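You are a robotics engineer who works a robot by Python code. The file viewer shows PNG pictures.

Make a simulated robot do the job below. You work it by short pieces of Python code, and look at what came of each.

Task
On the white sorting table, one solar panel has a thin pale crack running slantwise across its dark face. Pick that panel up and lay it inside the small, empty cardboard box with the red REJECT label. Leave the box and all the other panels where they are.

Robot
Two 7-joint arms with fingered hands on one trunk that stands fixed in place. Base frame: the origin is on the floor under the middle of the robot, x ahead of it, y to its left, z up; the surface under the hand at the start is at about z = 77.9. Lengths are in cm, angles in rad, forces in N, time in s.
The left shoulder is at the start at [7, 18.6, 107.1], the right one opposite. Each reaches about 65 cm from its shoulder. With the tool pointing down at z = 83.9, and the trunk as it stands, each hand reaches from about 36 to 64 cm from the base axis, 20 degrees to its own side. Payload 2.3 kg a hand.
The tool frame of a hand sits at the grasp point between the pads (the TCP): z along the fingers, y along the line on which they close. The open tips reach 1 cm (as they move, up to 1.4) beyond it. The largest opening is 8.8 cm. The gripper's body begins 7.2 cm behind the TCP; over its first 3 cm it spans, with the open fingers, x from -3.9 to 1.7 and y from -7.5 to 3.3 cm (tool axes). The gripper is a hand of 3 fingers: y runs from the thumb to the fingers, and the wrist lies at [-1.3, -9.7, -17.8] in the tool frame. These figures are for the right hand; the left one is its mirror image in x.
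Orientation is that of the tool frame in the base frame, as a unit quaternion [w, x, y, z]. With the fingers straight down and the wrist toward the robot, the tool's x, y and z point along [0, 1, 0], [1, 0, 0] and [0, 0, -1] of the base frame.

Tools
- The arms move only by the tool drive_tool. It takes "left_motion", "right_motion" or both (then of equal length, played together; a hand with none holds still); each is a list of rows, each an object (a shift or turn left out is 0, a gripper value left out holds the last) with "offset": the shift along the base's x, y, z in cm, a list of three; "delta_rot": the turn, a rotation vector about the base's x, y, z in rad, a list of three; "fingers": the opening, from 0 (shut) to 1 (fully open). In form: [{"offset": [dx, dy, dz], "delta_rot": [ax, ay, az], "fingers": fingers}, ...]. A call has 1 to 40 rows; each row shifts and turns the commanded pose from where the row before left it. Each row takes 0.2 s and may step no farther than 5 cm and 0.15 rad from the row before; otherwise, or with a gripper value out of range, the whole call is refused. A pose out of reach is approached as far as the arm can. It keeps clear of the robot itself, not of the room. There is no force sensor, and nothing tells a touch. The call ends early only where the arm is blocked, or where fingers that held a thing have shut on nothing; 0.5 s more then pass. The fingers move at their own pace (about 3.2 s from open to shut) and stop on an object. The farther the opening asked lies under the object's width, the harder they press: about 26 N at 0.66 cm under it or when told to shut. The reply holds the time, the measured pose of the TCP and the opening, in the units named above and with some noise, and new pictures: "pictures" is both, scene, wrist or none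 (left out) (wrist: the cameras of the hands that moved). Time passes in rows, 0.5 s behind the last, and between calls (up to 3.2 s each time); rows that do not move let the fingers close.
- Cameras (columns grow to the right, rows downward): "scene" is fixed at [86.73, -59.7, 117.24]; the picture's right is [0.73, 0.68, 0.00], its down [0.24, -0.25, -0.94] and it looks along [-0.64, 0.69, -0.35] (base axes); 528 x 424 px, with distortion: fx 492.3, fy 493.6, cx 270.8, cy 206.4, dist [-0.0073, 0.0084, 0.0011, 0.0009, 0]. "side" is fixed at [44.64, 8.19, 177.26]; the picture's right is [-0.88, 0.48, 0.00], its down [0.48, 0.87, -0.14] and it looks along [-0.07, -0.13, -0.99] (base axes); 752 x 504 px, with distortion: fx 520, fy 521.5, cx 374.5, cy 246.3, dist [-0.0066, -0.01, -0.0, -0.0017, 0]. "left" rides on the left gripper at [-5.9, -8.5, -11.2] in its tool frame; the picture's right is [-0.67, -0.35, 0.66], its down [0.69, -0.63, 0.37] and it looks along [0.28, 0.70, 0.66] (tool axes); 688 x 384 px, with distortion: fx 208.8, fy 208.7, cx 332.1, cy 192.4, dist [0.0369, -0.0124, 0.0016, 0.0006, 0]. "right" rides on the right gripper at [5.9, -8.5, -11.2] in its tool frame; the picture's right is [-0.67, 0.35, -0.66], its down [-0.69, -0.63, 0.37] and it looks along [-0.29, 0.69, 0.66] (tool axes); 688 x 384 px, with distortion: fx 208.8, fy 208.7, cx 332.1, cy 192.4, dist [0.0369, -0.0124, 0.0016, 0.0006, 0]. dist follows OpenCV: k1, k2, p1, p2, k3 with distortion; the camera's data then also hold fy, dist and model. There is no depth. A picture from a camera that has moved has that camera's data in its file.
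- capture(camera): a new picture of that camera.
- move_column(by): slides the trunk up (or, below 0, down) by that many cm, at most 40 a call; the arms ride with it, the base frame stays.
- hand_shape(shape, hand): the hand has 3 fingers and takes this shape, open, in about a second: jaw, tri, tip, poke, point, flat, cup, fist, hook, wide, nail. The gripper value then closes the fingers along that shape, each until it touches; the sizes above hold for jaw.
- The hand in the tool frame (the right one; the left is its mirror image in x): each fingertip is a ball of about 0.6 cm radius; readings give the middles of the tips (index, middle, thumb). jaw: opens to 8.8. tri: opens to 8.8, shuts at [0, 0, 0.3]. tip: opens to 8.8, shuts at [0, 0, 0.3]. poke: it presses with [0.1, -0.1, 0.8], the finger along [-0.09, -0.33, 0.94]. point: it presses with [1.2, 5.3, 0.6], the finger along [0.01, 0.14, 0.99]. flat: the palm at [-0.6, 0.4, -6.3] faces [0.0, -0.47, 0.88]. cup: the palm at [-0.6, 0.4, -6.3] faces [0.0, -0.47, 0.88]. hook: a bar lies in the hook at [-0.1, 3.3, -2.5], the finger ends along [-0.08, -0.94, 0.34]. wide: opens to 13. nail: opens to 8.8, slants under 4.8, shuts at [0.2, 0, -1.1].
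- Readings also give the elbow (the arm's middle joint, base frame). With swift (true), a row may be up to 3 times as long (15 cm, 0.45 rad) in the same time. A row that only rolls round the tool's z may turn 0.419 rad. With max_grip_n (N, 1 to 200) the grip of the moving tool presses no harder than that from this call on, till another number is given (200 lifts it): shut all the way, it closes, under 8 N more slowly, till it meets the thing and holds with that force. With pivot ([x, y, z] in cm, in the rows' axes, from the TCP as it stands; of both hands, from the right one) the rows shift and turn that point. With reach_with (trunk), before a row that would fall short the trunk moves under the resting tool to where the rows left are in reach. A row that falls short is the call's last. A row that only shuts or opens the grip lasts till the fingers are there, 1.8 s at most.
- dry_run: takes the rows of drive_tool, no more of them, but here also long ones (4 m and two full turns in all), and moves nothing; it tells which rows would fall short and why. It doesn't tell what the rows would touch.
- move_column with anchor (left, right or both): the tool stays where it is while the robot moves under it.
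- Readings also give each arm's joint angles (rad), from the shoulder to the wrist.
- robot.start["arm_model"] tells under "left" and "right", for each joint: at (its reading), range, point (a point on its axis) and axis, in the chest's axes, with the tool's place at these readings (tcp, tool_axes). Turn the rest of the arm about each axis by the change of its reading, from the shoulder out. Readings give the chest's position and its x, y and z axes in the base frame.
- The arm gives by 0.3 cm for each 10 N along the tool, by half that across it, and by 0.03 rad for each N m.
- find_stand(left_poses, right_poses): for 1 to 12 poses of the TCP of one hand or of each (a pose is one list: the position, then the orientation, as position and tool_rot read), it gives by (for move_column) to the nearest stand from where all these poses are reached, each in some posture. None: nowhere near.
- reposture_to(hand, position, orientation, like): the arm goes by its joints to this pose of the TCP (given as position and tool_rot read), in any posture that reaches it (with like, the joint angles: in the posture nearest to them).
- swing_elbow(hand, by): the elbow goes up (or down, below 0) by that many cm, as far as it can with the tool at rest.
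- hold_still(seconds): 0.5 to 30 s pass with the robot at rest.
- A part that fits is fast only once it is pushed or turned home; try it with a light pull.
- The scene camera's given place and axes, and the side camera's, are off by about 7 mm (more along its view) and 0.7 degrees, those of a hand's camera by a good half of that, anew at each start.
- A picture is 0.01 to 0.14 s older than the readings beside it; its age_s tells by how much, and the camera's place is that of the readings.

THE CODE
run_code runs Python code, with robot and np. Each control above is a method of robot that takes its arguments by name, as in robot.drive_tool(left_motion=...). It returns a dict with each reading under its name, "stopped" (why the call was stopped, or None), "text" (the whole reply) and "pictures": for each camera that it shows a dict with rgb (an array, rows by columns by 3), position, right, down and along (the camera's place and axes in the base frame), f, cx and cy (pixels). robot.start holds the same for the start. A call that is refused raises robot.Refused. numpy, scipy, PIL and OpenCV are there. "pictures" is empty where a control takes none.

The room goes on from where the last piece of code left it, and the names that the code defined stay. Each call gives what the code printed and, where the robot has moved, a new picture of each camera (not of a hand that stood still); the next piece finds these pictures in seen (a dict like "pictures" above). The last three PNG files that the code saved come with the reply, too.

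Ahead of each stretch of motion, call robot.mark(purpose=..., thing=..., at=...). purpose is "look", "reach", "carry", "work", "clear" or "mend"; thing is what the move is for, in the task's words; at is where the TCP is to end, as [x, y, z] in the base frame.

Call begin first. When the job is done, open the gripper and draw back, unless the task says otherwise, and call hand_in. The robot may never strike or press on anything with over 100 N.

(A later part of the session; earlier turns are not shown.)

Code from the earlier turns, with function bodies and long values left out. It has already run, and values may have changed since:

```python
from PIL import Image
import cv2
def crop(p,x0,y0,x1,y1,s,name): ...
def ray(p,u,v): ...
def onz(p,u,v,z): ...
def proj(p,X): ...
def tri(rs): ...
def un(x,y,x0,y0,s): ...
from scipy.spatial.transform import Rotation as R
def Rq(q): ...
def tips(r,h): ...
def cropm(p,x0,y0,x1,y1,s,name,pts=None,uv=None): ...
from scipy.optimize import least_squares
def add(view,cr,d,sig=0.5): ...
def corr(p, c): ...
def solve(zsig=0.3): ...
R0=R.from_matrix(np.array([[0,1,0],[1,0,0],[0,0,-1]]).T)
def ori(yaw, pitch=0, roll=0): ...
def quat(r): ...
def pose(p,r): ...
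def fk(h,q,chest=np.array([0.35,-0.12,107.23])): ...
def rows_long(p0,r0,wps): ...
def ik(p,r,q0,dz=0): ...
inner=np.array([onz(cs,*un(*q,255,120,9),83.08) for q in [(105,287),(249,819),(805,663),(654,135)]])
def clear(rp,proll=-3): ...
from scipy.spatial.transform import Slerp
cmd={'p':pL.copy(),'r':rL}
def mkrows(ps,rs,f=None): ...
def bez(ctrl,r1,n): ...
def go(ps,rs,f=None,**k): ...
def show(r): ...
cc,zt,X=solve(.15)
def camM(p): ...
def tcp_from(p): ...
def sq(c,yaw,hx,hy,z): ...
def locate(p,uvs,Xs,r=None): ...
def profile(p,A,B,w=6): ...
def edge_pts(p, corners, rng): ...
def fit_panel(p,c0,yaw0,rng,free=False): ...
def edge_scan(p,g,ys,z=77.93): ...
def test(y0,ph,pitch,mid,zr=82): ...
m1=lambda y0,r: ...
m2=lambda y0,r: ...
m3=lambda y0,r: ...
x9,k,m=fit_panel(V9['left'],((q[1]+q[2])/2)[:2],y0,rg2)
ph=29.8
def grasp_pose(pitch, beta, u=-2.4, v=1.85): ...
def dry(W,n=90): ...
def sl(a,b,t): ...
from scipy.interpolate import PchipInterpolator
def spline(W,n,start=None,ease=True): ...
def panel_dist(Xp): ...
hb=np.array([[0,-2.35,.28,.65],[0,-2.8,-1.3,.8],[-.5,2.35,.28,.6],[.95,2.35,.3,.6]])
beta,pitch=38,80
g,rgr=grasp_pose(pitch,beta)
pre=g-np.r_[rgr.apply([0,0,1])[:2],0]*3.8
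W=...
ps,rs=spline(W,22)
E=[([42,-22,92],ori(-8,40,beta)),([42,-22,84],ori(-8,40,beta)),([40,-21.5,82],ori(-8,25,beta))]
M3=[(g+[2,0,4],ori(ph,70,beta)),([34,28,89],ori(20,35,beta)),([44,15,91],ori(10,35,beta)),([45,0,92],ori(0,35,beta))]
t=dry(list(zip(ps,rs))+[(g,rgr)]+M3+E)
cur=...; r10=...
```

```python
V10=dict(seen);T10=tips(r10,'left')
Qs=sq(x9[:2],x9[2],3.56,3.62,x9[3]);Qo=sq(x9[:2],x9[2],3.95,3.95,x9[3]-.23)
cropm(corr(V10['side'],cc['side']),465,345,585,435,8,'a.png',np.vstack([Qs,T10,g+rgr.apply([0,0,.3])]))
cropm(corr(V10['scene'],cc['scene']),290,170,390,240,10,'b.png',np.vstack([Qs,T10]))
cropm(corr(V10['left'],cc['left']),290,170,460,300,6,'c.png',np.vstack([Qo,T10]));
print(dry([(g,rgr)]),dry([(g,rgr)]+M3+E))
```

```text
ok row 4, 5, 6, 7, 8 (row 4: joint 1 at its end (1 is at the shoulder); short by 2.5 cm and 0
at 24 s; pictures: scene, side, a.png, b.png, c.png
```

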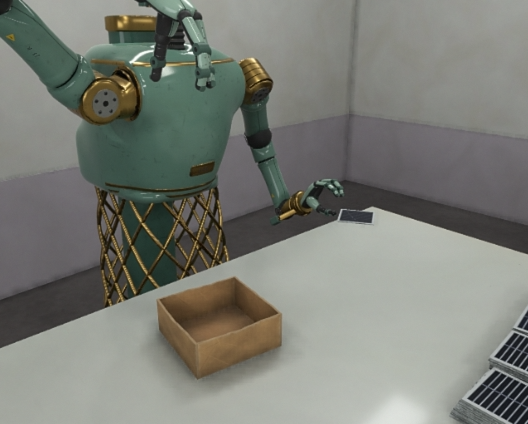

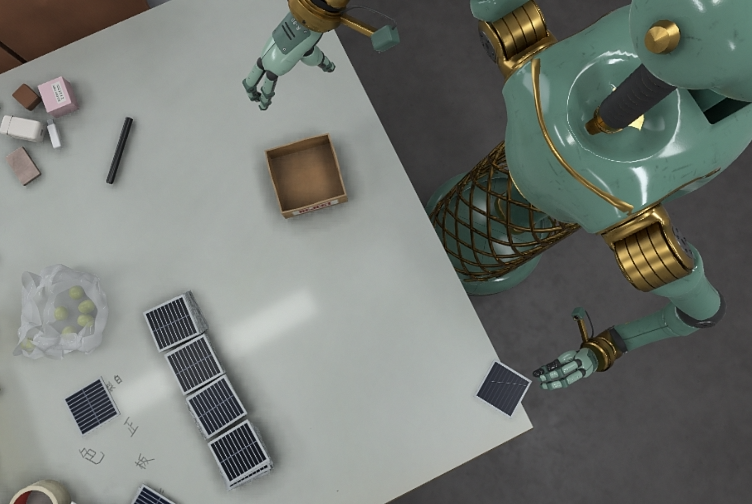

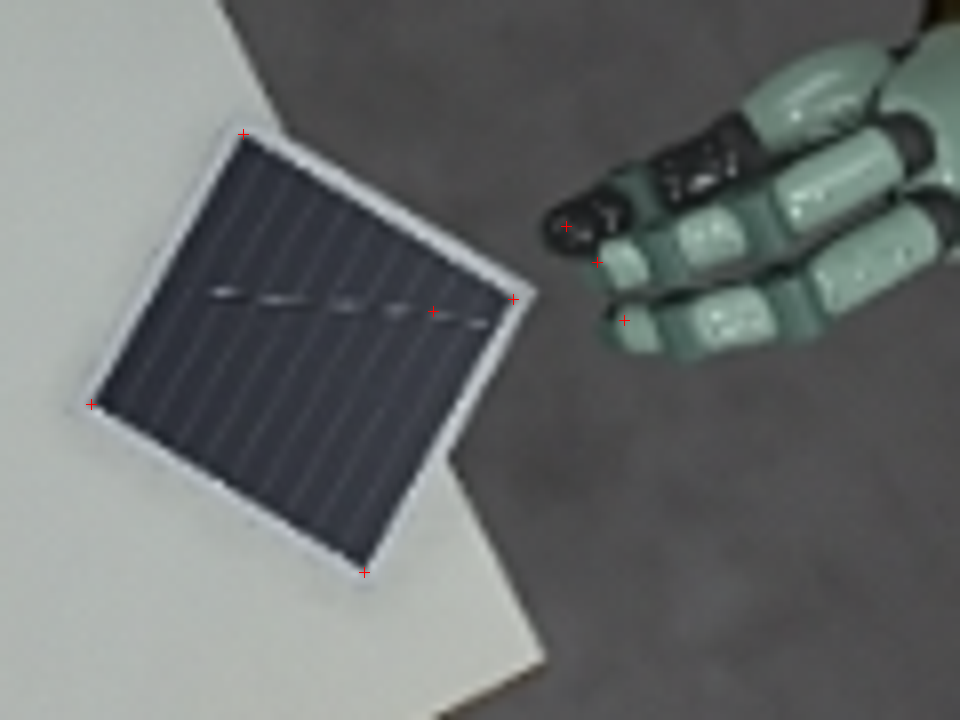

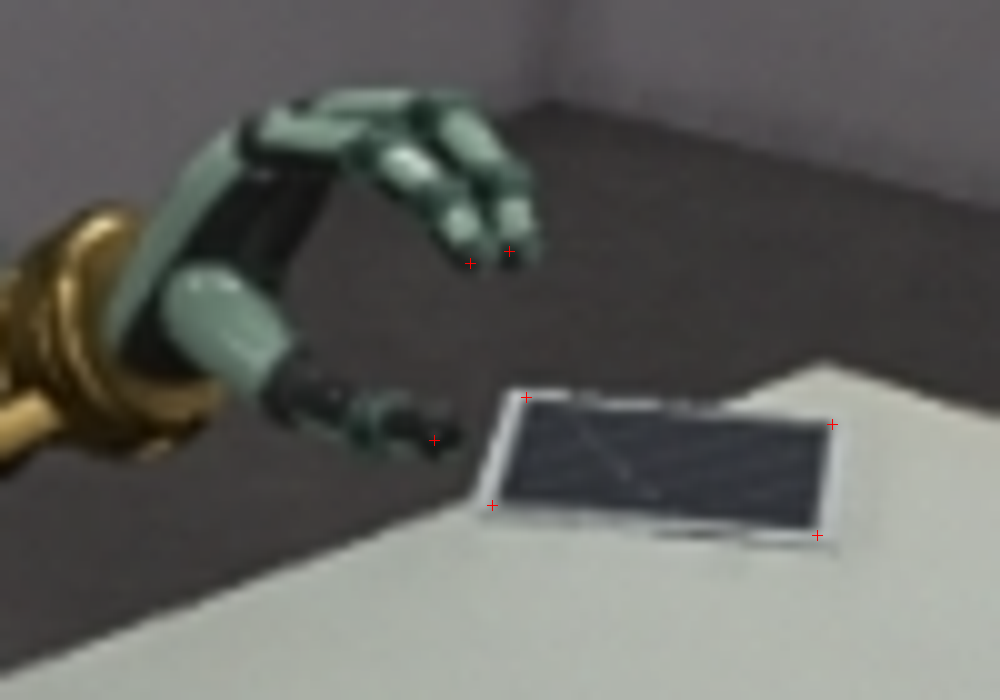

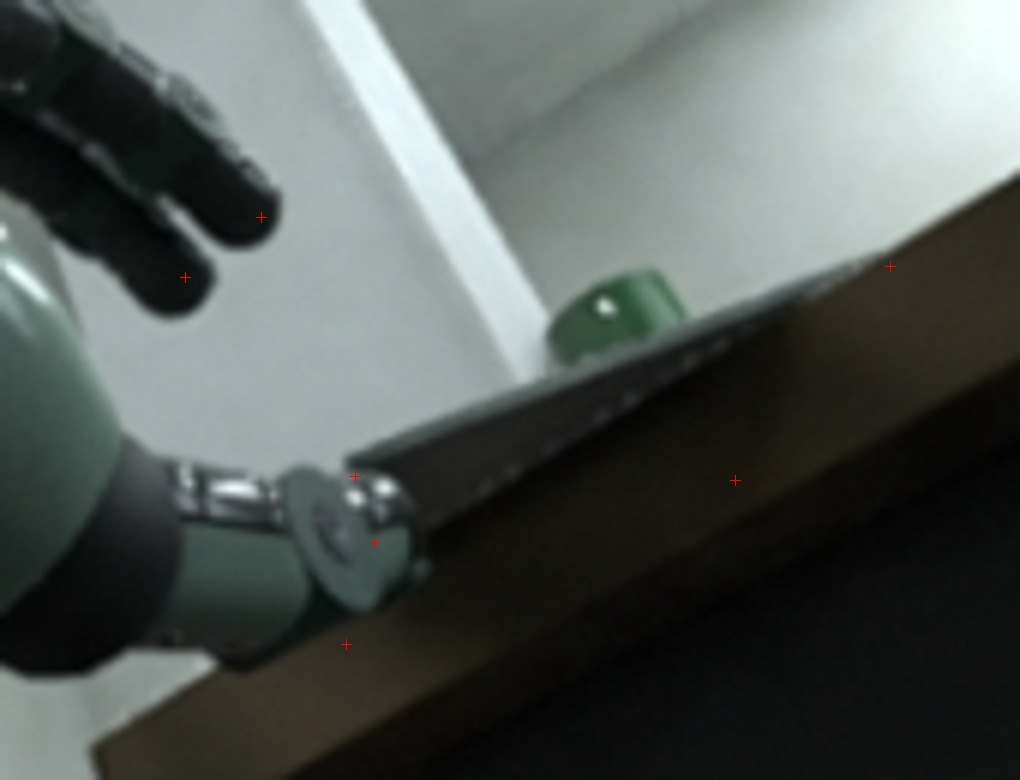

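```python
import itertools
gs=np.r_[g,ph,pitch,beta];res_=[]
for (xa,ya,za),pa,yw,ro in itertools.product([(29,31,90),(32,31,90),(32,31,95),(36,28,97),(30,25,89)],(15,35,55),(20,),(20,38)):
    W=[np.r_[g+[.3,0,2.5],ph,78,beta],[xa,ya,za,yw,pa,ro],[45,17,max(za,92),10,min(pa,35),ro],[45,-3,92,0,35,beta],[42,-21,91,-8,40,beta]]
    ps,rs=spline(W,30,start=gs)
    t=dry([(g,rgr)]+list(zip(ps,rs))+E[1:],400)
    print((xa,ya,za),pa,yw,ro,t if t=='ok' else t[t.find('('):][:45]+' n=%d'%t[:t.find('(')].count(','))
```

```text
(29, 31, 90) 15 20 20 (row 8: joint 2, 7 at its end (1 is at the sh n=25
(29, 31, 90) 15 20 38 ok
(29, 31, 90) 35 20 20 (row 8: joint 2, 7 at its end (1 is at the sh n=25
(29, 31, 90) 35 20 38 (row 15: joint 1 at its end (1 is at the shou n=18
(29, 31, 90) 55 20 20 (row 8: joint 2, 7 at its end (1 is at the sh n=25
(29, 31, 90) 55 20 38 (row 15: joint 1 at its end (1 is at the shou n=18
(32, 31, 90) 15 20 20 (row 8: joint 2, 7 at its end (1 is at the sh n=25
(32, 31, 90) 15 20 38 ok
(32, 31, 90) 35 20 20 (row 8: joint 2, 7 at its end (1 is at the sh n=25
(32, 31, 90) 35 20 38 (row 15: joint 1 at its end (1 is at the shou n=18
(32, 31, 90) 55 20 20 (row 8: joint 2, 7 at its end (1 is at the sh n=25
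(32, 31, 90) 55 20 38 (row 15: joint 1 at its end (1 is at the shou n=18
(32, 31, 95) 15 20 20 (row 8: joint 2, 7 at its end (1 is at the sh n=25
(32, 31, 95) 15 20 38 ok
(32, 31, 95) 35 20 20 (row 8: joint 2, 7 at its end (1 is at the sh n=25
(32, 31, 95) 35 20 38 (row 14: joint 3, 7 at its end (1 is at the s n=19
(32, 31, 95) 55 20 20 (row 8: joint 2, 7 at its end (1 is at the sh n=25
(32, 31, 95) 55 20 38 (row 15: joint 1 at its end (1 is at the shou n=18
(36, 28, 97) 15 20 20 (row 8: joint 2, 7 at its end (1 is at the sh n=24
(36, 28, 97) 15 20 38 ok
(36, 28, 97) 35 20 20 (row 8: joint 2, 7 at its end (1 is at the sh n=25
(36, 28, 97) 35 20 38 (row 15: joint 1 at its end (1 is at the shou n=0
(36, 28, 97) 55 20 20 (row 8: joint 2, 7 at its end (1 is at the sh n=25
(36, 28, 97) 55 20 38 (row 15: joint 1 at its end (1 is at the shou n=0
(30, 25, 89) 15 20 20 (row 8: joint 2, 7 at its end (1 is at the sh n=25
(30, 25, 89) 15 20 38 (row 10: joint 2, 4 at its end (1 is at the s n=3
(30, 25, 89) 35 20 20 (row 8: joint 2, 7 at its end (1 is at the sh n=25
(30, 25, 89) 35 20 38 (row 15: joint 1 at its end (1 is at the shou n=18
(30, 25, 89) 55 20 20 (row 7: joint 2, 7 at its end (1 is at the sh n=26
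(30, 25, 89) 55 20 38 (row 14: joint 1 at its end (1 is at the shou n=19
at 24 s; pictures: scene, side
```

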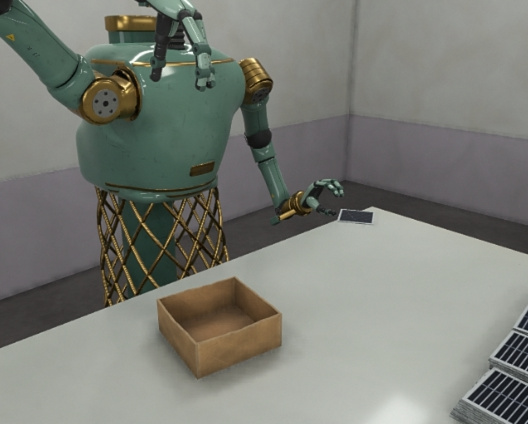

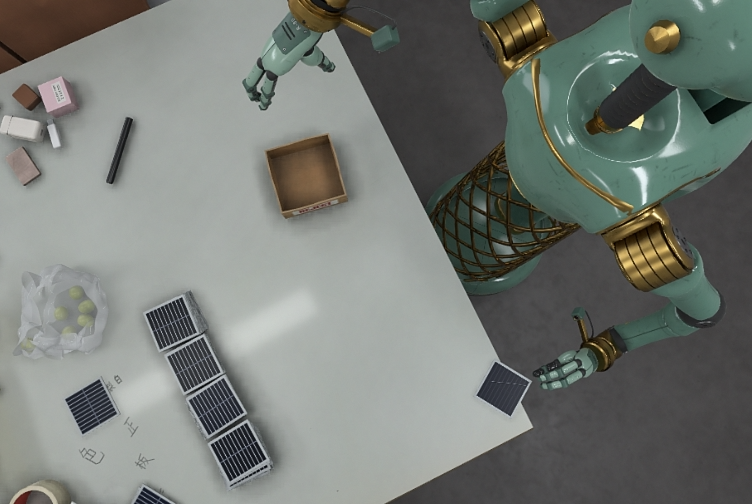

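```python
g2=g+[.25,-.15,0]
robot.mark(purpose='reach',thing='cracked solar panel',at=[float(a) for a in g2])
ps,rs=bez([[25.5,31.0,78.9],g2],rgr,6)
r11=go(ps+[ps[-1]]*3,rs+[rs[-1]]*3,[.4]*6+[0,0,0],max_grip_n=18);cur=np.r_[g2,ph,pitch,beta]
```

```text
stopped None t 28.1 pos [26.54, 30.89, 79.32] cmd [26.54 30.81 79.22] rot err deg [ 0.14  0.24 -0.05] w 0.01
 tips [[-0.54, 0.19, 0.25], [0.93, 0.08, 0.26], [-0.01, -0.7, 0.31]] base [[26.74, 30.34, 79.53], [26.93, 31.77, 79.26], [26.73, 30.78, 78.59]] q [2.505, 2.517, -0.175, 1.264, 0.571, -1.492, -2.934] chest [0.14, -0.0, 107.17]
at 28 s; pictures: scene, left, side
```

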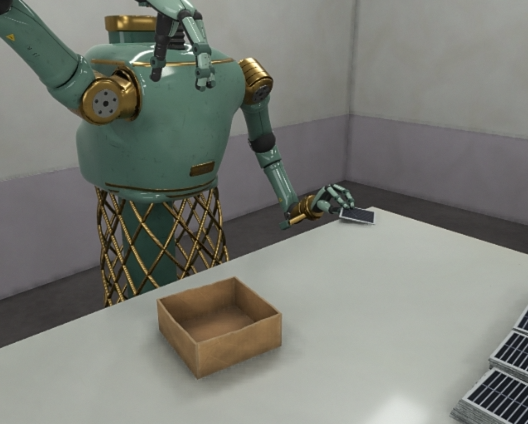

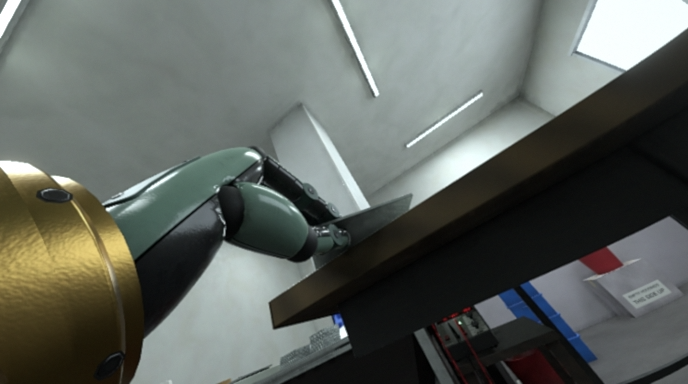

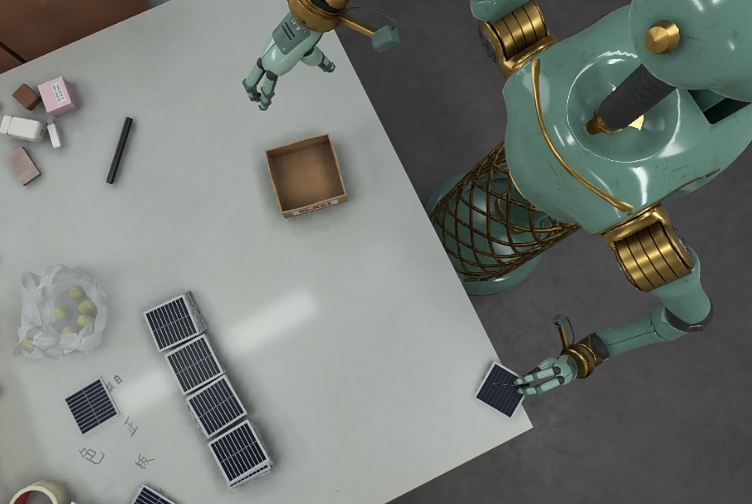

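```python
V11=dict(seen);T11=tips(r11,'left')
cropm(corr(V11['side'],cc['side']),465,345,585,435,8,'a.png',np.vstack([Qs,T11]))
cropm(corr(V11['scene'],cc['scene']),290,170,390,240,10,'b.png',np.vstack([Qs,T11]))
cropm(corr(V11['left'],cc['left']),270,170,440,300,6,'c.png',T11);
# panel corners in the tool frame, as planned
Pt=R.from_euler('x',-beta,degrees=True)*R0
pan_t=Pt.inv().apply(np.array([[0,v-1.6,-(u+2.25)] for u,v in((-3.95,-3.95),(-3.95,3.95),(3.95,3.95),(3.95,-3.95))]))+[0,-.25,.3]
print(pan_t)
for lift in ([28,31,82.5,ph,76,beta],[28.5,31,82.5,ph,76,beta+2]):
  for mid in ([32,31,91,20,15,38],[33,31,91,20,12,38],[33,31,91,20,20,38]):
    W=[lift,mid,[44,18,92,10,18,38],[45,-3,92,0,32,beta],[42,-21,92,-8,40,beta]]
    ps,rs=spline(W,34)
    print(lift,mid,dry(list(zip(ps,rs))+E[1:]),np.round([(p+r.apply(pan_t))[:,2].min() for p,r in zip(ps,rs)],1)[::2])
```

```text
[[-5.42 -0.25  2.38]
 [ 0.81 -0.25 -2.49]
 [ 5.67 -0.25  3.74]
 [-0.56 -0.25  8.6 ]]
[28, 31, 82.5, 29.8, 76, 38] [32, 31, 91, 20, 15, 38] ok [78.  79.3 81.1 82.4 83.4 84.6 85.2 85.6 85.8 85.9 86.1 86.3 86.5 86.7
 86.8 86.9 86.9]
[28, 31, 82.5, 29.8, 76, 38] [33, 31, 91, 20, 12, 38] ok [78.  79.3 81.1 82.3 83.2 84.4 85.1 85.5 85.8 85.9 86.1 86.3 86.5 86.7
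 86.8 86.9 86.9]
[28, 31, 82.5, 29.8, 76, 38] [33, 31, 91, 20, 20, 38] ok [78.  79.3 81.1 82.5 83.7 84.8 85.3 85.7 85.8 85.9 86.1 86.3 86.5 86.7
 86.8 86.9 86.9]
[28.5, 31, 82.5, 29.8, 76, 40] [32, 31, 91, 20, 15, 38] ok [78.  79.2 81.  82.3 83.3 84.6 85.2 85.6 85.8 85.9 86.1 86.3 86.5 86.7
 86.8 86.9 86.9]
[28.5, 31, 82.5, 29.8, 76, 40] [33, 31, 91, 20, 12, 38] ok [78.  79.2 81.  82.2 83.1 84.4 85.1 85.5 85.8 85.9 86.1 86.3 86.5 86.7
 86.8 86.9 86.9]
[28.5, 31, 82.5, 29.8, 76, 40] [33, 31, 91, 20, 20, 38] ok [78.  79.2 80.9 82.4 83.6 84.8 85.3 85.7 85.8 85.9 86.1 86.3 86.5 86.7
 86.8 86.9 86.9]
at 28 s; pictures: scene, side, a.png, b.png, c.png
```

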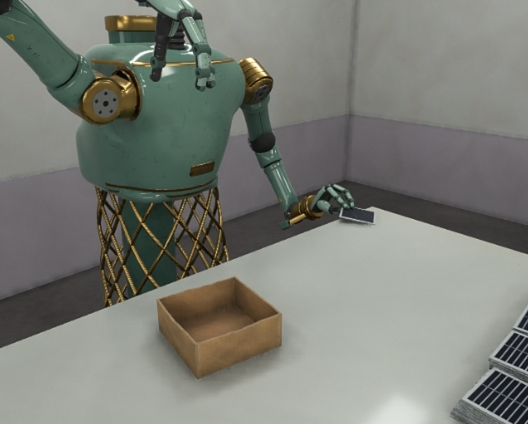

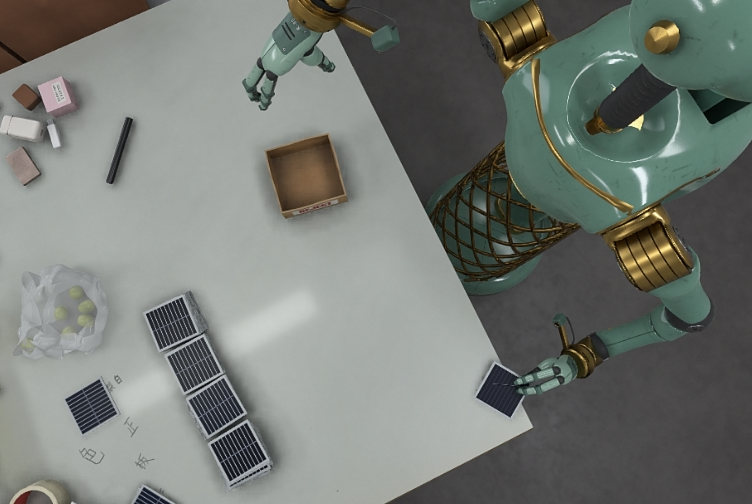

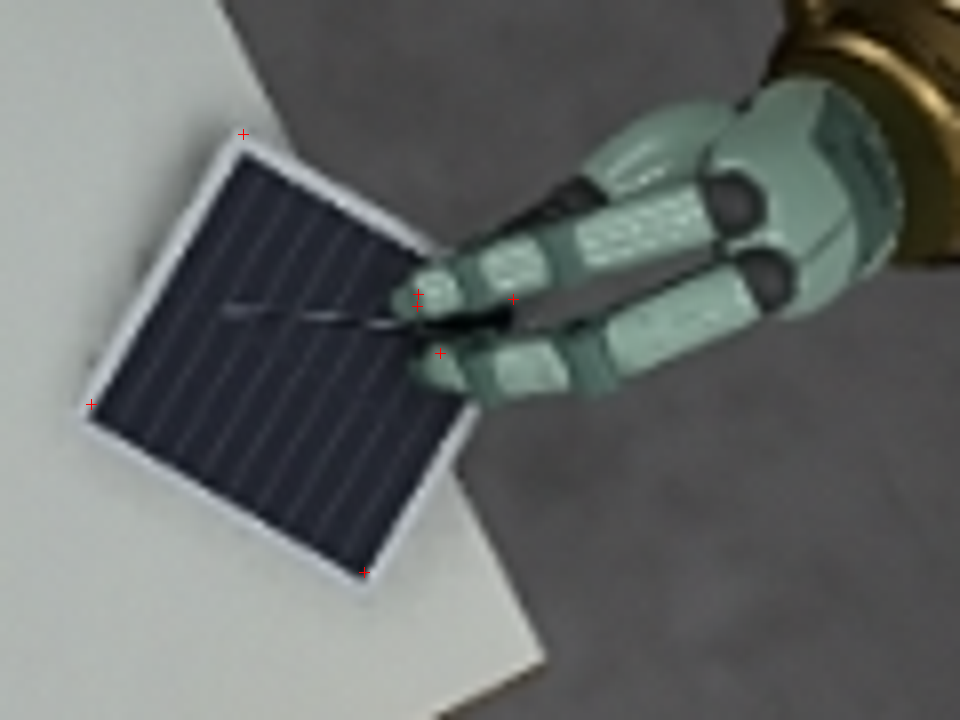

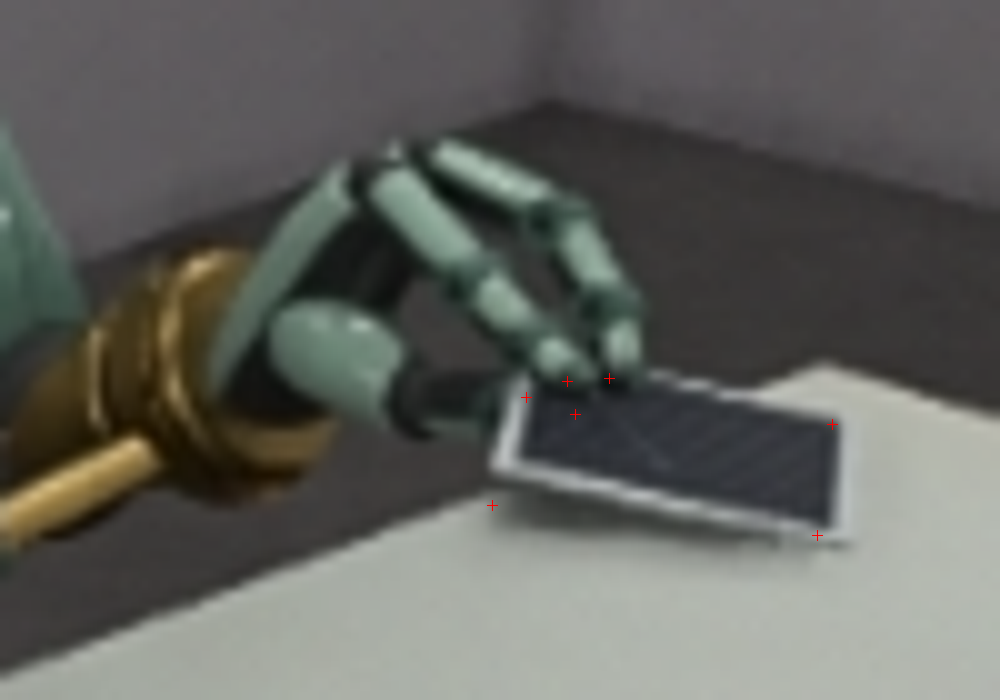

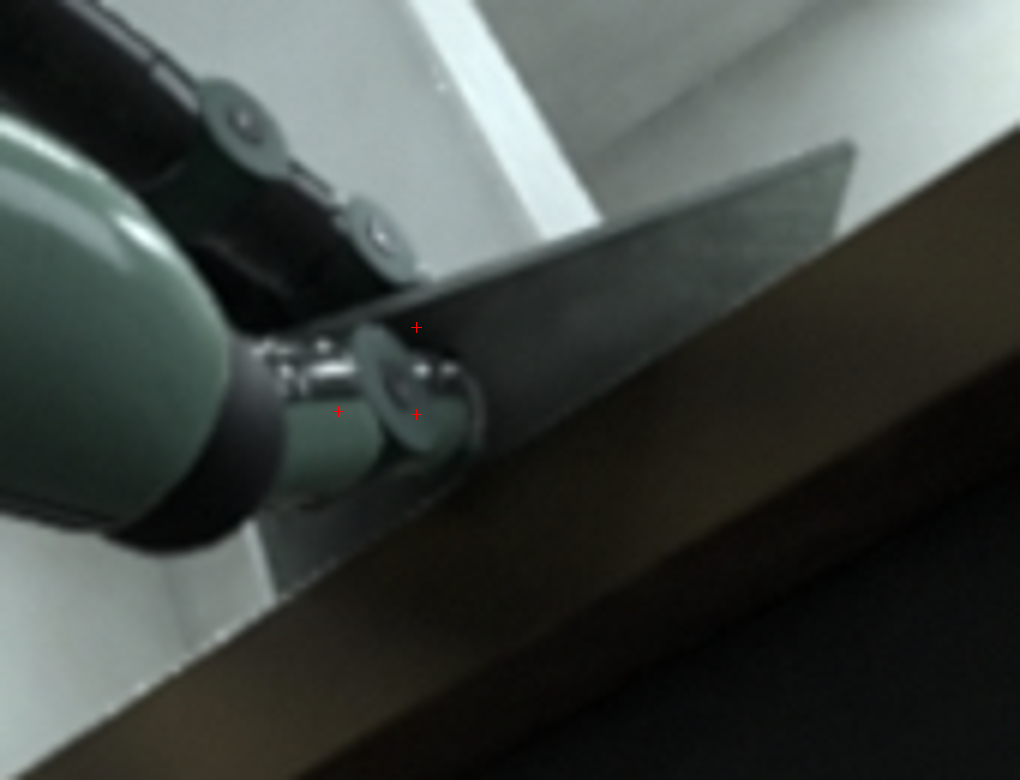

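```python
robot.mark(purpose='carry',thing='cracked solar panel',at=[42.5,-21,83])
W=[[28.8,31,82.2,ph,76,beta+2]]
r12=go(*spline(W,5));cur=np.array(W[-1],float)
for mid in ([33,31,91,20,15,38],[33,31,91,20,10,38],[33,31,91,20,20,38],[35,31,90,20,15,38],[33,31,91,20,25,38]):
    W=[mid,[44,18,92,10,18,38],[45,-3,92,0,32,beta],[42,-21,92,-8,40,beta]]
    ps,rs=spline(W,30)
    print(mid,dry(list(zip(ps,rs))+E[1:]))
```

```text
stopped None t 29.5 pos [28.76, 30.98, 82.2] cmd [28.8 31.  82.2] rot err deg [-0.16  0.12 -0.2 ] w 0.01
 tips [[-0.51, 0.34, 0.31], [1.08, 0.32, 0.42], [-0.01, -0.7, 0.31]] base [[29.05, 30.47, 82.55], [29.41, 31.99, 82.26], [28.91, 30.83, 81.46]] q [2.389, 2.414, -0.091, 1.524, 0.66, -1.297, -2.943] chest [0.16, 0.01, 107.17]
[33, 31, 91, 20, 15, 38] ok
[33, 31, 91, 20, 10, 38] ok
[33, 31, 91, 20, 20, 38] ok
[35, 31, 90, 20, 15, 38] ok
[33, 31, 91, 20, 25, 38] ok
at 29 s; pictures: scene, left, side
```

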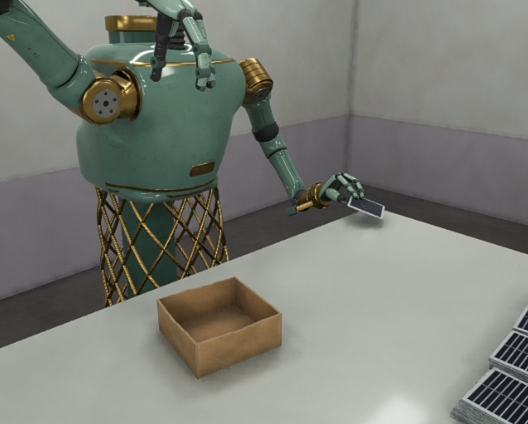

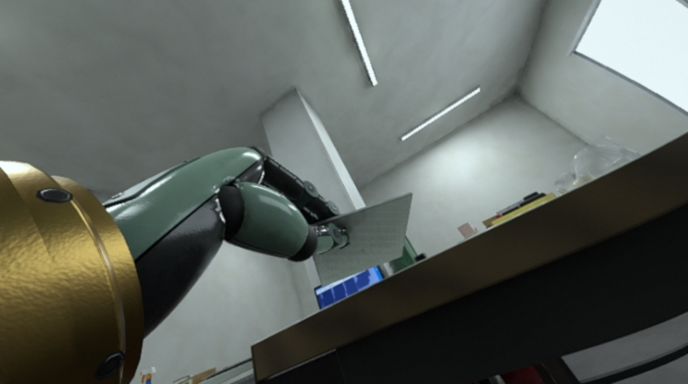

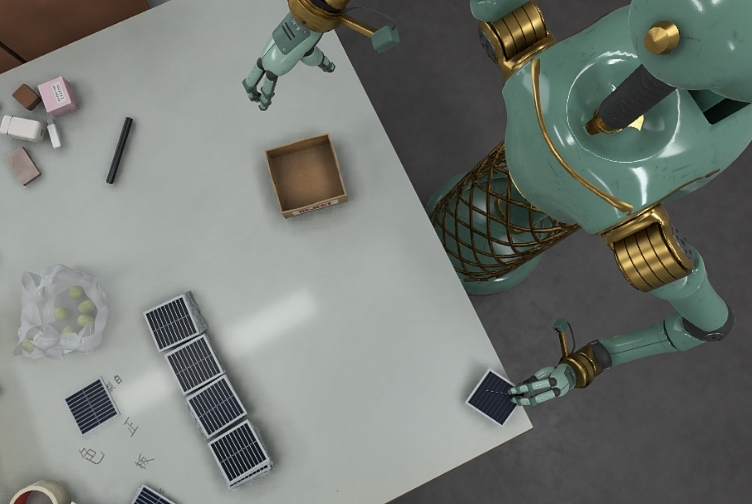

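```python
V12=dict(seen)
robot.mark(purpose='carry',thing='cracked solar panel',at=[42.5,-20,92])
W=[[35,31,90.5,20,15,38],[44,17,92,10,18,38],[45,-3,92,0,30,beta],[42.5,-20,92,-8,38,beta]]
ps,rs=spline(W,30)
rw=mkrows(ps,rs);print(max(np.linalg.norm(x['delta_rot']) for x in rw),max(np.linalg.norm(x['offset']) for x in rw))
n=30
while max(np.linalg.norm(x['delta_rot']) for x in mkrows(ps,rs))>.148 and n<40:
    n+=1;ps,rs=spline(W,n)
t=dry(list(zip(ps,rs)));print(n,t)
if t=='ok':
    r13=go(ps,rs);cur=np.array(W[-1],float)
```

```text
0.18007845593890376 4.071175490822995
37 ok
stopped None t 37.8 pos [42.52, -19.9, 91.99] cmd [ 42.5 -20.   92. ] rot err deg [-0.07  0.2   0.25] w 0.01
 tips [[-0.49, 0.4, 0.44], [0.99, 0.42, 0.42], [0.0, -0.46, 0.2]] base [[42.77, -20.6, 92.2], [43.49, -19.51, 91.5], [42.24, -19.99, 91.58]] q [1.497, -0.11, 1.18, 1.607, -0.155, 1.082, -0.695] chest [0.49, -0.27, 107.12]
at 38 s; pictures: scene, left, side
```

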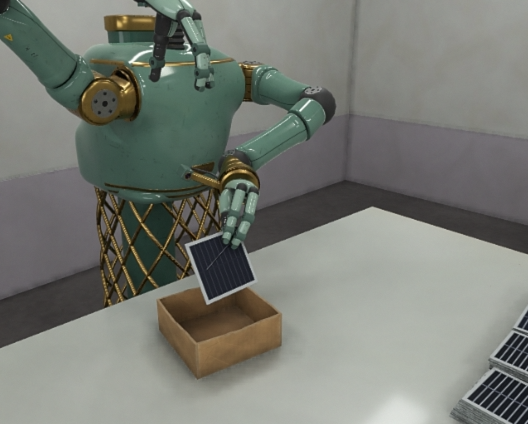

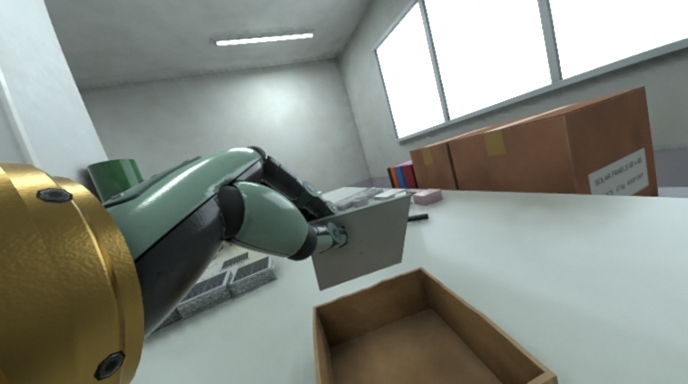

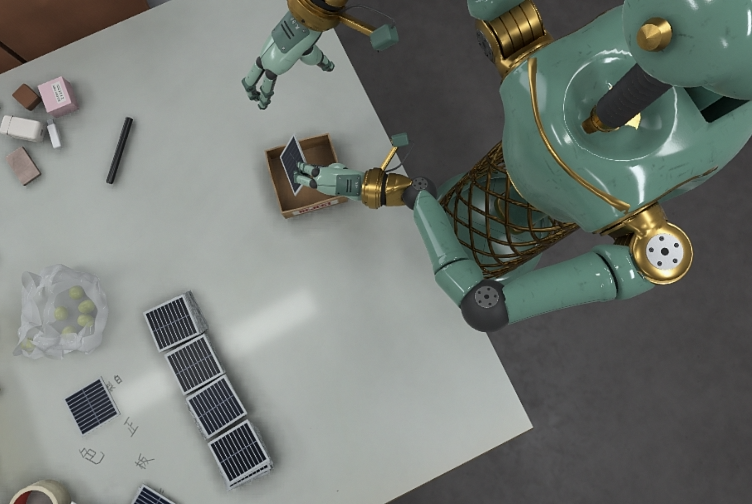

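```python
V13=dict(seen);p13=np.array(r13['left_position']);R13=Rq(r13['left_tool_rot']);T13=tips(r13,'left')
BX=np.array([X[n] for n in 'ABCD'])
pw=p13+R13.apply(pan_t)
cropm(corr(V13['side'],cc['side']),255,120,420,230,6,'a.png',np.vstack([pw,BX]))
cropm(corr(V13['scene'],cc['scene']),170,140,280,315,6,'b.png',np.vstack([pw,T13]))
cropm(corr(V13['left'],cc['left']),290,180,570,384,4,'c.png',np.vstack([pw,BX]));
```

```text
at 38 s; pictures: a.png, b.png, c.png
```

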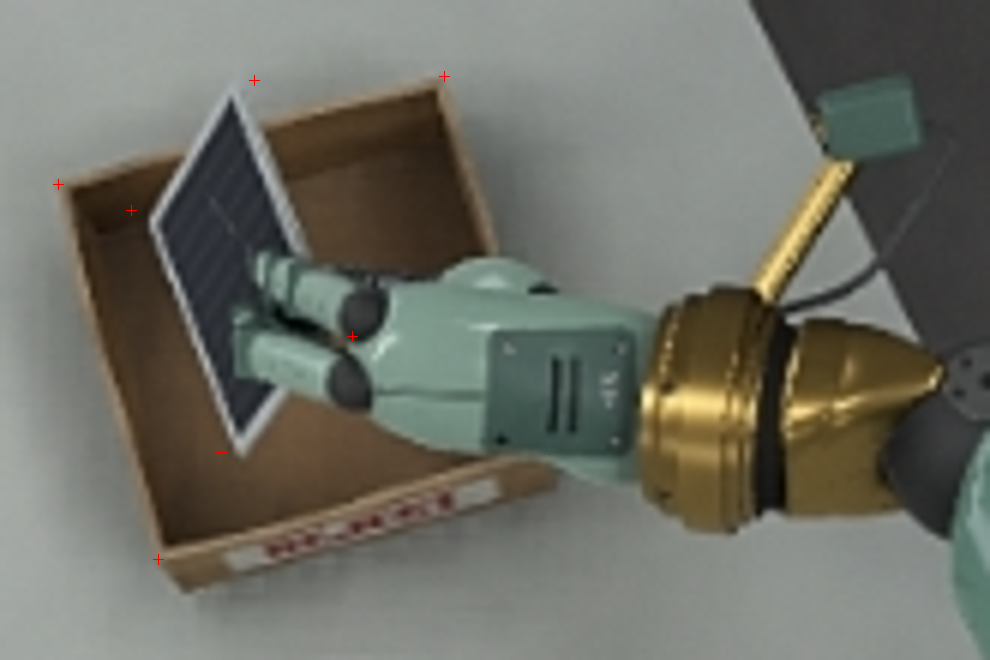

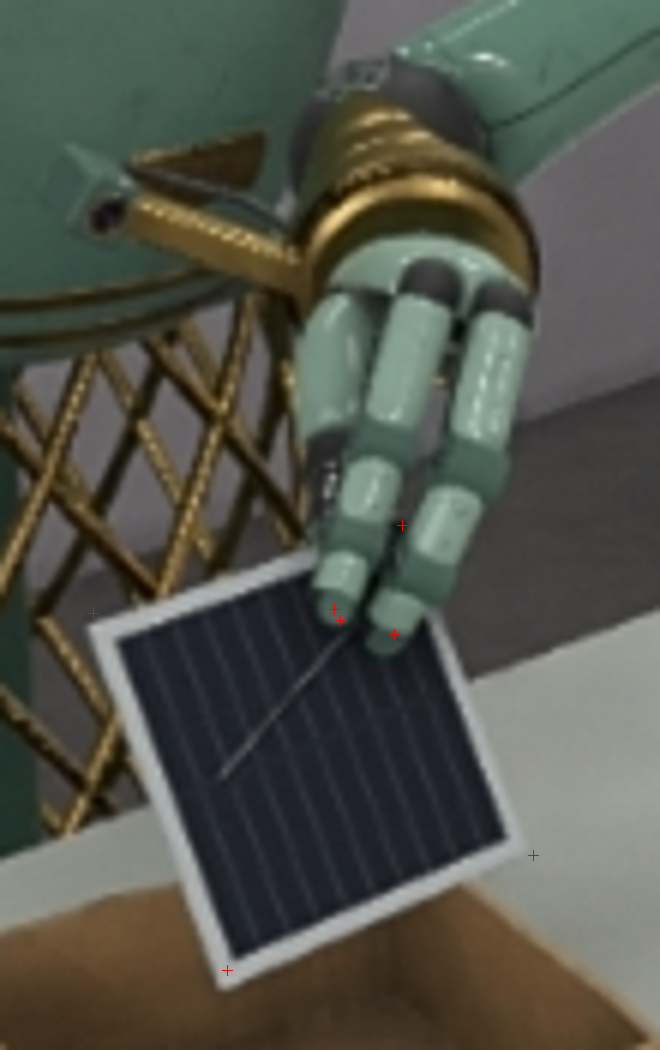

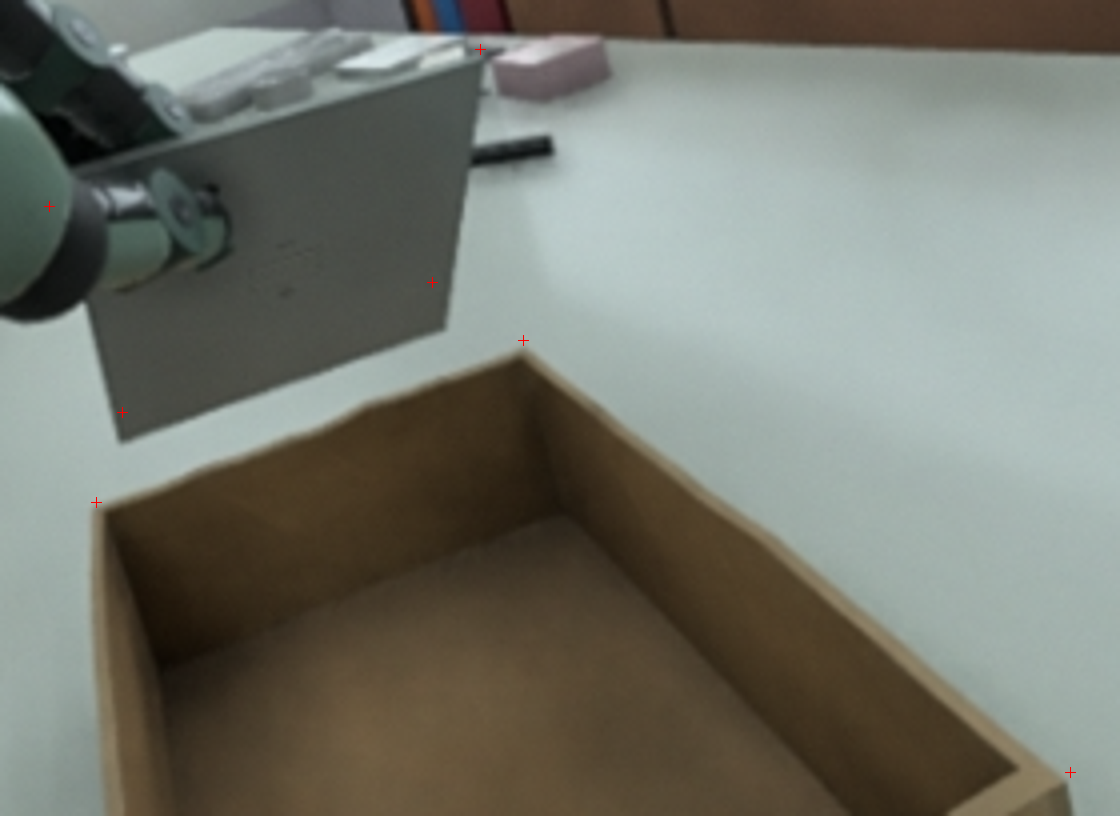

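```python
cams13={k:corr(V13[k],cc[k]) for k in('side','scene','left')}
ob={'side':[un(*q,255,120,6) for q in[(232,82),(241,458),(148,222)]],'scene':[un(*q,170,140,6) for q in[(87,626),(527,850),(221,991)]],'left':[un(*q,290,180,4) for q in[(484,58),(120,443),(445,329)]]}
def pp(x): return R.from_rotvec(x[3:]).apply(pan_t)+x[:3]
def f(x):
    w=p13+R13.apply(pp(x))[[0,2,3]]
    return np.concatenate([(proj(cams13[k],w)-ob[k]).ravel()*(.5 if k=='left' else 1) for k in ob])
s=least_squares(f,np.zeros(6));pan=pp(s.x);print(s.x[:3],np.degrees(s.x[3:]),np.abs(s.fun).max());print(pan);print(p13+R13.apply(pan))
def hand(w):
    t=.55+w/2
    ch=[[(0,-t,.3,.65),(-.3,-t-.85+.08*w,-1.3,.8),(-.8,-2.4-.2*w,-3.9,.9),(-1.1,-2.4-.12*w,-5.5,1.3),(-1.2,-2.2,-7.3,1.2)],
        [(-.5,t,.3,.65),(-.5,t+1,-.7,.65),(-.6,2.5+.3*w,-2.6,.75),(-.7,2.7,-6.4,.8)],
        [(.95,t,.3,.65),(1,t+1.3,-.6,.7),(1.1,3.3+.3*w,-2.6,.8),(1.2,2.7,-6.5,.8)],
        [(.3,0,-8,2),(.7,-3,-10,2),(1.3,-5.5,-12.5,3.3),(1.3,-7.5,-15,3),(1.3,-9.7,-17.8,2.8)],
        [(-5.9,-8.9,-11.7,1.8),(-3.5,-7,-12.5,.7)]]
    return np.vstack([np.linspace(a,b,4) for c in ch for a,b in zip(c[:-1],c[1:])])
ims=[]
for k,cr in (('side',(255,120,440,230,5)),('scene',(170,140,280,315,5))):
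    im=cropm(cams13[k],*cr,None);H=hand(0);w=p13+R13.apply(H[:,:3])
    for (u,v),q,rr in zip(proj(cams13[k],w),w,H[:,3]):
        cv2.circle(im,(int((u-cr[0]+.5)*5),int((v-cr[1]+.5)*5)),int(rr*cams13[k]['f']/((q-cams13[k]['position'])@cams13[k]['along'])*5),(255,0,0),1)
    Image.fromarray(im).save(k+'.png')
# box floor height from its inner corners in the hand camera
for uv,ci in(((563,513),0),((163,668),1)):
    o,d=ray(cams13['left'],*un(*uv,290,180,4));t=np.linalg.norm(inner[ci][:2]-o[:2])/np.linalg.norm(d[:2]);print(o+d*t)
```

```text
[-0.1   0.24  0.22] [ 7.69  3.67 -3.54] 1.0815004649095101
[[-5.38 -0.02  2.9 ]
 [ 0.53  0.29 -2.33]
 [ 5.75 -0.84  3.5 ]
 [-0.16 -1.14  8.73]]
[[ 41.07 -25.78  92.8 ]
 [ 42.08 -17.96  93.35]
 [ 46.01 -17.98  86.5 ]
 [ 45.   -25.8   85.95]]
[ 46.91 -28.9   78.16]
[ 49.43 -17.53  78.33]
at 38 s; pictures: side.png, scene.png
```

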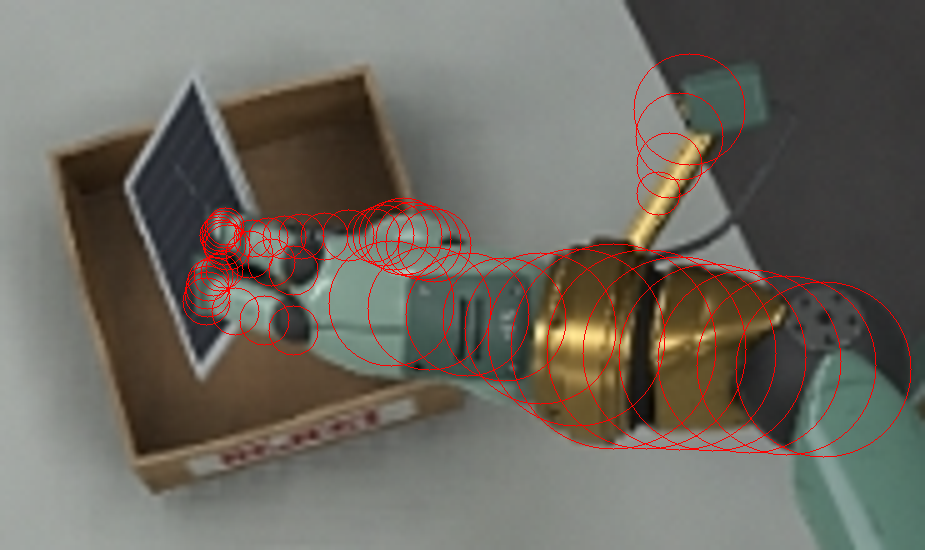

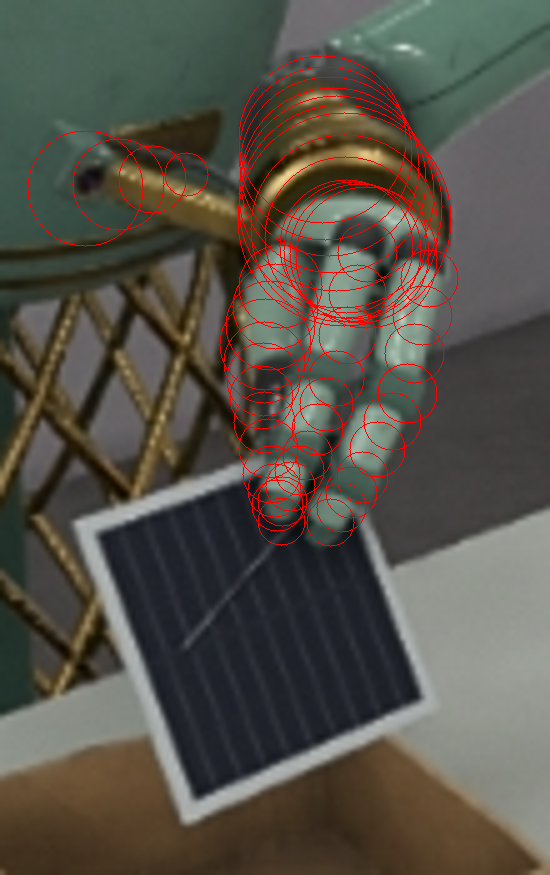

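```python
from scipy.optimize import minimize
Rb=R.from_euler('z',-12.7,degrees=True);ob_=np.array([42.39,-21.96,78.25])
def tob(p):return Rb.inv().apply(p-ob_)
def fromb(p):return Rb.apply(p)+ob_
def wall_dist(Xw):
    q=tob(Xw);ds=[]
    for c,h in(((6.04,0),(.17,6.2)),((-6.04,0),(.17,6.2)),((0,6.04),(6.2,.17)),((0,-6.04),(6.2,.17))):
        ds.append(np.linalg.norm(np.maximum(np.abs(q-[*c,2.3])-[*h,2.6],0),axis=1))
    return np.min(ds+[q[:,2]],0)
def hclear(p,r,w):H=hand(w);return (wall_dist(p+r.apply(H[:,:3]))-H[:,3]).min()
def panel_b(al,uf=5.1,v0=-.8):
    a=np.radians(al);L=7.9
    return np.array([[uf-L*np.cos(a),v0-3.95,.15+L*np.sin(a)],[uf-L*np.cos(a),v0+3.95,.15+L*np.sin(a)],[uf,v0+3.95,.15],[uf,v0-3.95,.15]])
def tool_for(pw):
    r,_=R.align_vectors(pw-pw.mean(0),pan-pan.mean(0));return pw.mean(0)-r.apply(pan.mean(0)),r
def eul(r):
    a=(r*R0.inv()).as_euler('ZYX',degrees=True);return np.array([a[0],-a[1],-a[2]])
for al in (55,50,46,42,38):
    p,r=tool_for(fromb(panel_b(al)));print(al,p,eul(r),[round(hclear(p,r,w),2) for w in(0,1.2,2)],'thumb',tob(p+r.apply([0,-.55,.3])),'wrist',p+r.apply([1.3,-9.7,-17.8]),dry([(p+[0,0,5],r),(p,r)]))
for h in (1.2,1.7,2.2,2.7):
    w=1.8;tb=np.array([5.1-np.sqrt(8.65**2-h*h),.6,h])
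    def ps_(x):
        r=ori(*x);return fromb(tb)-r.apply([0,-.55-w/2,.3]),r
    def cost(x):
        p,r=ps_(x);wr=p+r.apply([1.3,-9.7,-17.8])
        return -min(hclear(p,r,w),.7)+max(0,np.linalg.norm(wr[:2]-[28.1,9.6])-19.8)+1e-4*np.sum((x-[-15,40,38])**2)
    s=minimize(cost,[-20,10,20],method='Nelder-Mead');p,r=ps_(s.x)
    print(h,p,s.x,round(hclear(p,r,w),2),p+r.apply([1.3,-9.7,-17.8]),dry([(p,r)]))
```

```text
55 [ 43.99 -21.09  83.71] [-9.68 43.13 43.58] [np.float64(1.78), np.float64(1.7), np.float64(1.63)] thumb [1.12 0.98 4.93] wrist [31.14 -5.5  85.84] ok
50 [ 43.55 -21.    83.37] [-9.4  48.12 43.97] [np.float64(0.88), np.float64(0.74), np.float64(0.64)] thumb [0.72 0.98 4.56] wrist [30.58 -5.37 84.09] ok
46 [ 43.22 -20.92  83.06] [-9.11 52.12 44.35] [np.float64(0.11), np.float64(-0.03), np.float64(-0.12)] thumb [0.43 0.98 4.25] wrist [30.25 -5.3  82.66] ok
42 [ 42.91 -20.85  82.74] [-8.75 56.11 44.8 ] [np.float64(-0.65), np.float64(-0.74), np.float64(-0.81)] thumb [0.15 0.98 3.91] wrist [30.   -5.24 81.22] ok
38 [ 42.63 -20.79  82.39] [-8.28 60.1  45.35] [np.float64(-1.29), np.float64(-1.29), np.float64(-1.29)] thumb [-0.1   0.98  3.56] wrist [29.86 -5.21 79.76] ok
1.2 [ 40.31 -21.34  80.  ] [-40.13  13.28  41.  ] 0.55 [39.04 -3.71 90.02] ok
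1.7 [ 40.54 -21.19  80.34] [-31.28   7.    43.96] 0.7 [37.97 -4.07 90.98] ok
2.2 [ 40.54 -21.28  81.05] [-36.66  15.98  45.86] 0.7 [38.69 -2.86 89.4 ] ok
2.7 [ 40.72 -21.21  81.58] [-31.65  16.55  42.36] 0.7 [36.62 -3.47 90.58] ok
at 38 s; pictures: scene, side
```

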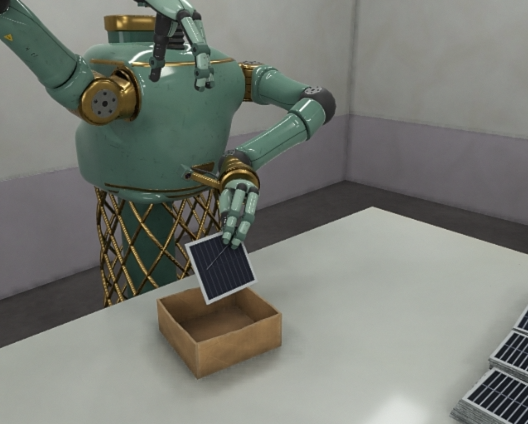

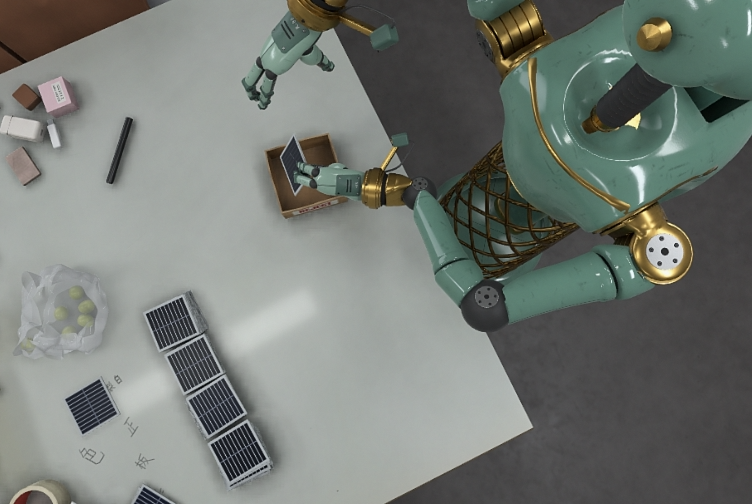

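```python
p1,rr1=tool_for(fromb(panel_b(52)));e1=eul(rr1)
W=[np.r_[p1+[-.4,.1,5.2],e1],np.r_[p1,e1]]
ps,rs=spline(W,10)
print([round(hclear(p,r,0),1) for p,r in zip(ps,rs)],np.round([wall_dist(p+r.apply(pan)).min() for p,r in zip(ps,rs)],2))
t=dry(list(zip(ps,rs)));print(t)
if t=='ok':
    robot.mark(purpose='carry',thing='cracked solar panel',at=[float(a) for a in p1])
    r14=go(ps,rs);cur=np.array(W[-1],float)
```

```text
[np.float64(8.4), np.float64(8.0), np.float64(7.4), np.float64(6.4), np.float64(5.3), np.float64(4.4), np.float64(3.3), np.float64(2.2), np.float64(1.5), np.float64(1.3)] [3.54 3.21 2.47 1.67 1.13 1.   0.89 0.81 0.44 0.15]
ok
stopped None t 40.1 pos [43.75, -21.11, 83.49] cmd [ 43.72 -21.03  83.51] rot err deg [ 0.12 -0.17  0.14] w 0.01
 tips [[-0.49, 0.4, 0.44], [1.08, 0.38, 0.32], [0.12, -0.47, 0.22]] base [[43.9, -21.8, 83.79], [44.8, -20.72, 83.09], [43.59, -21.15, 82.98]] q [1.155, -0.227, 0.988, 1.07, -0.773, 0.929, -0.251] chest [0.46, -0.27, 107.12]
at 40 s; pictures: scene, left, side
```

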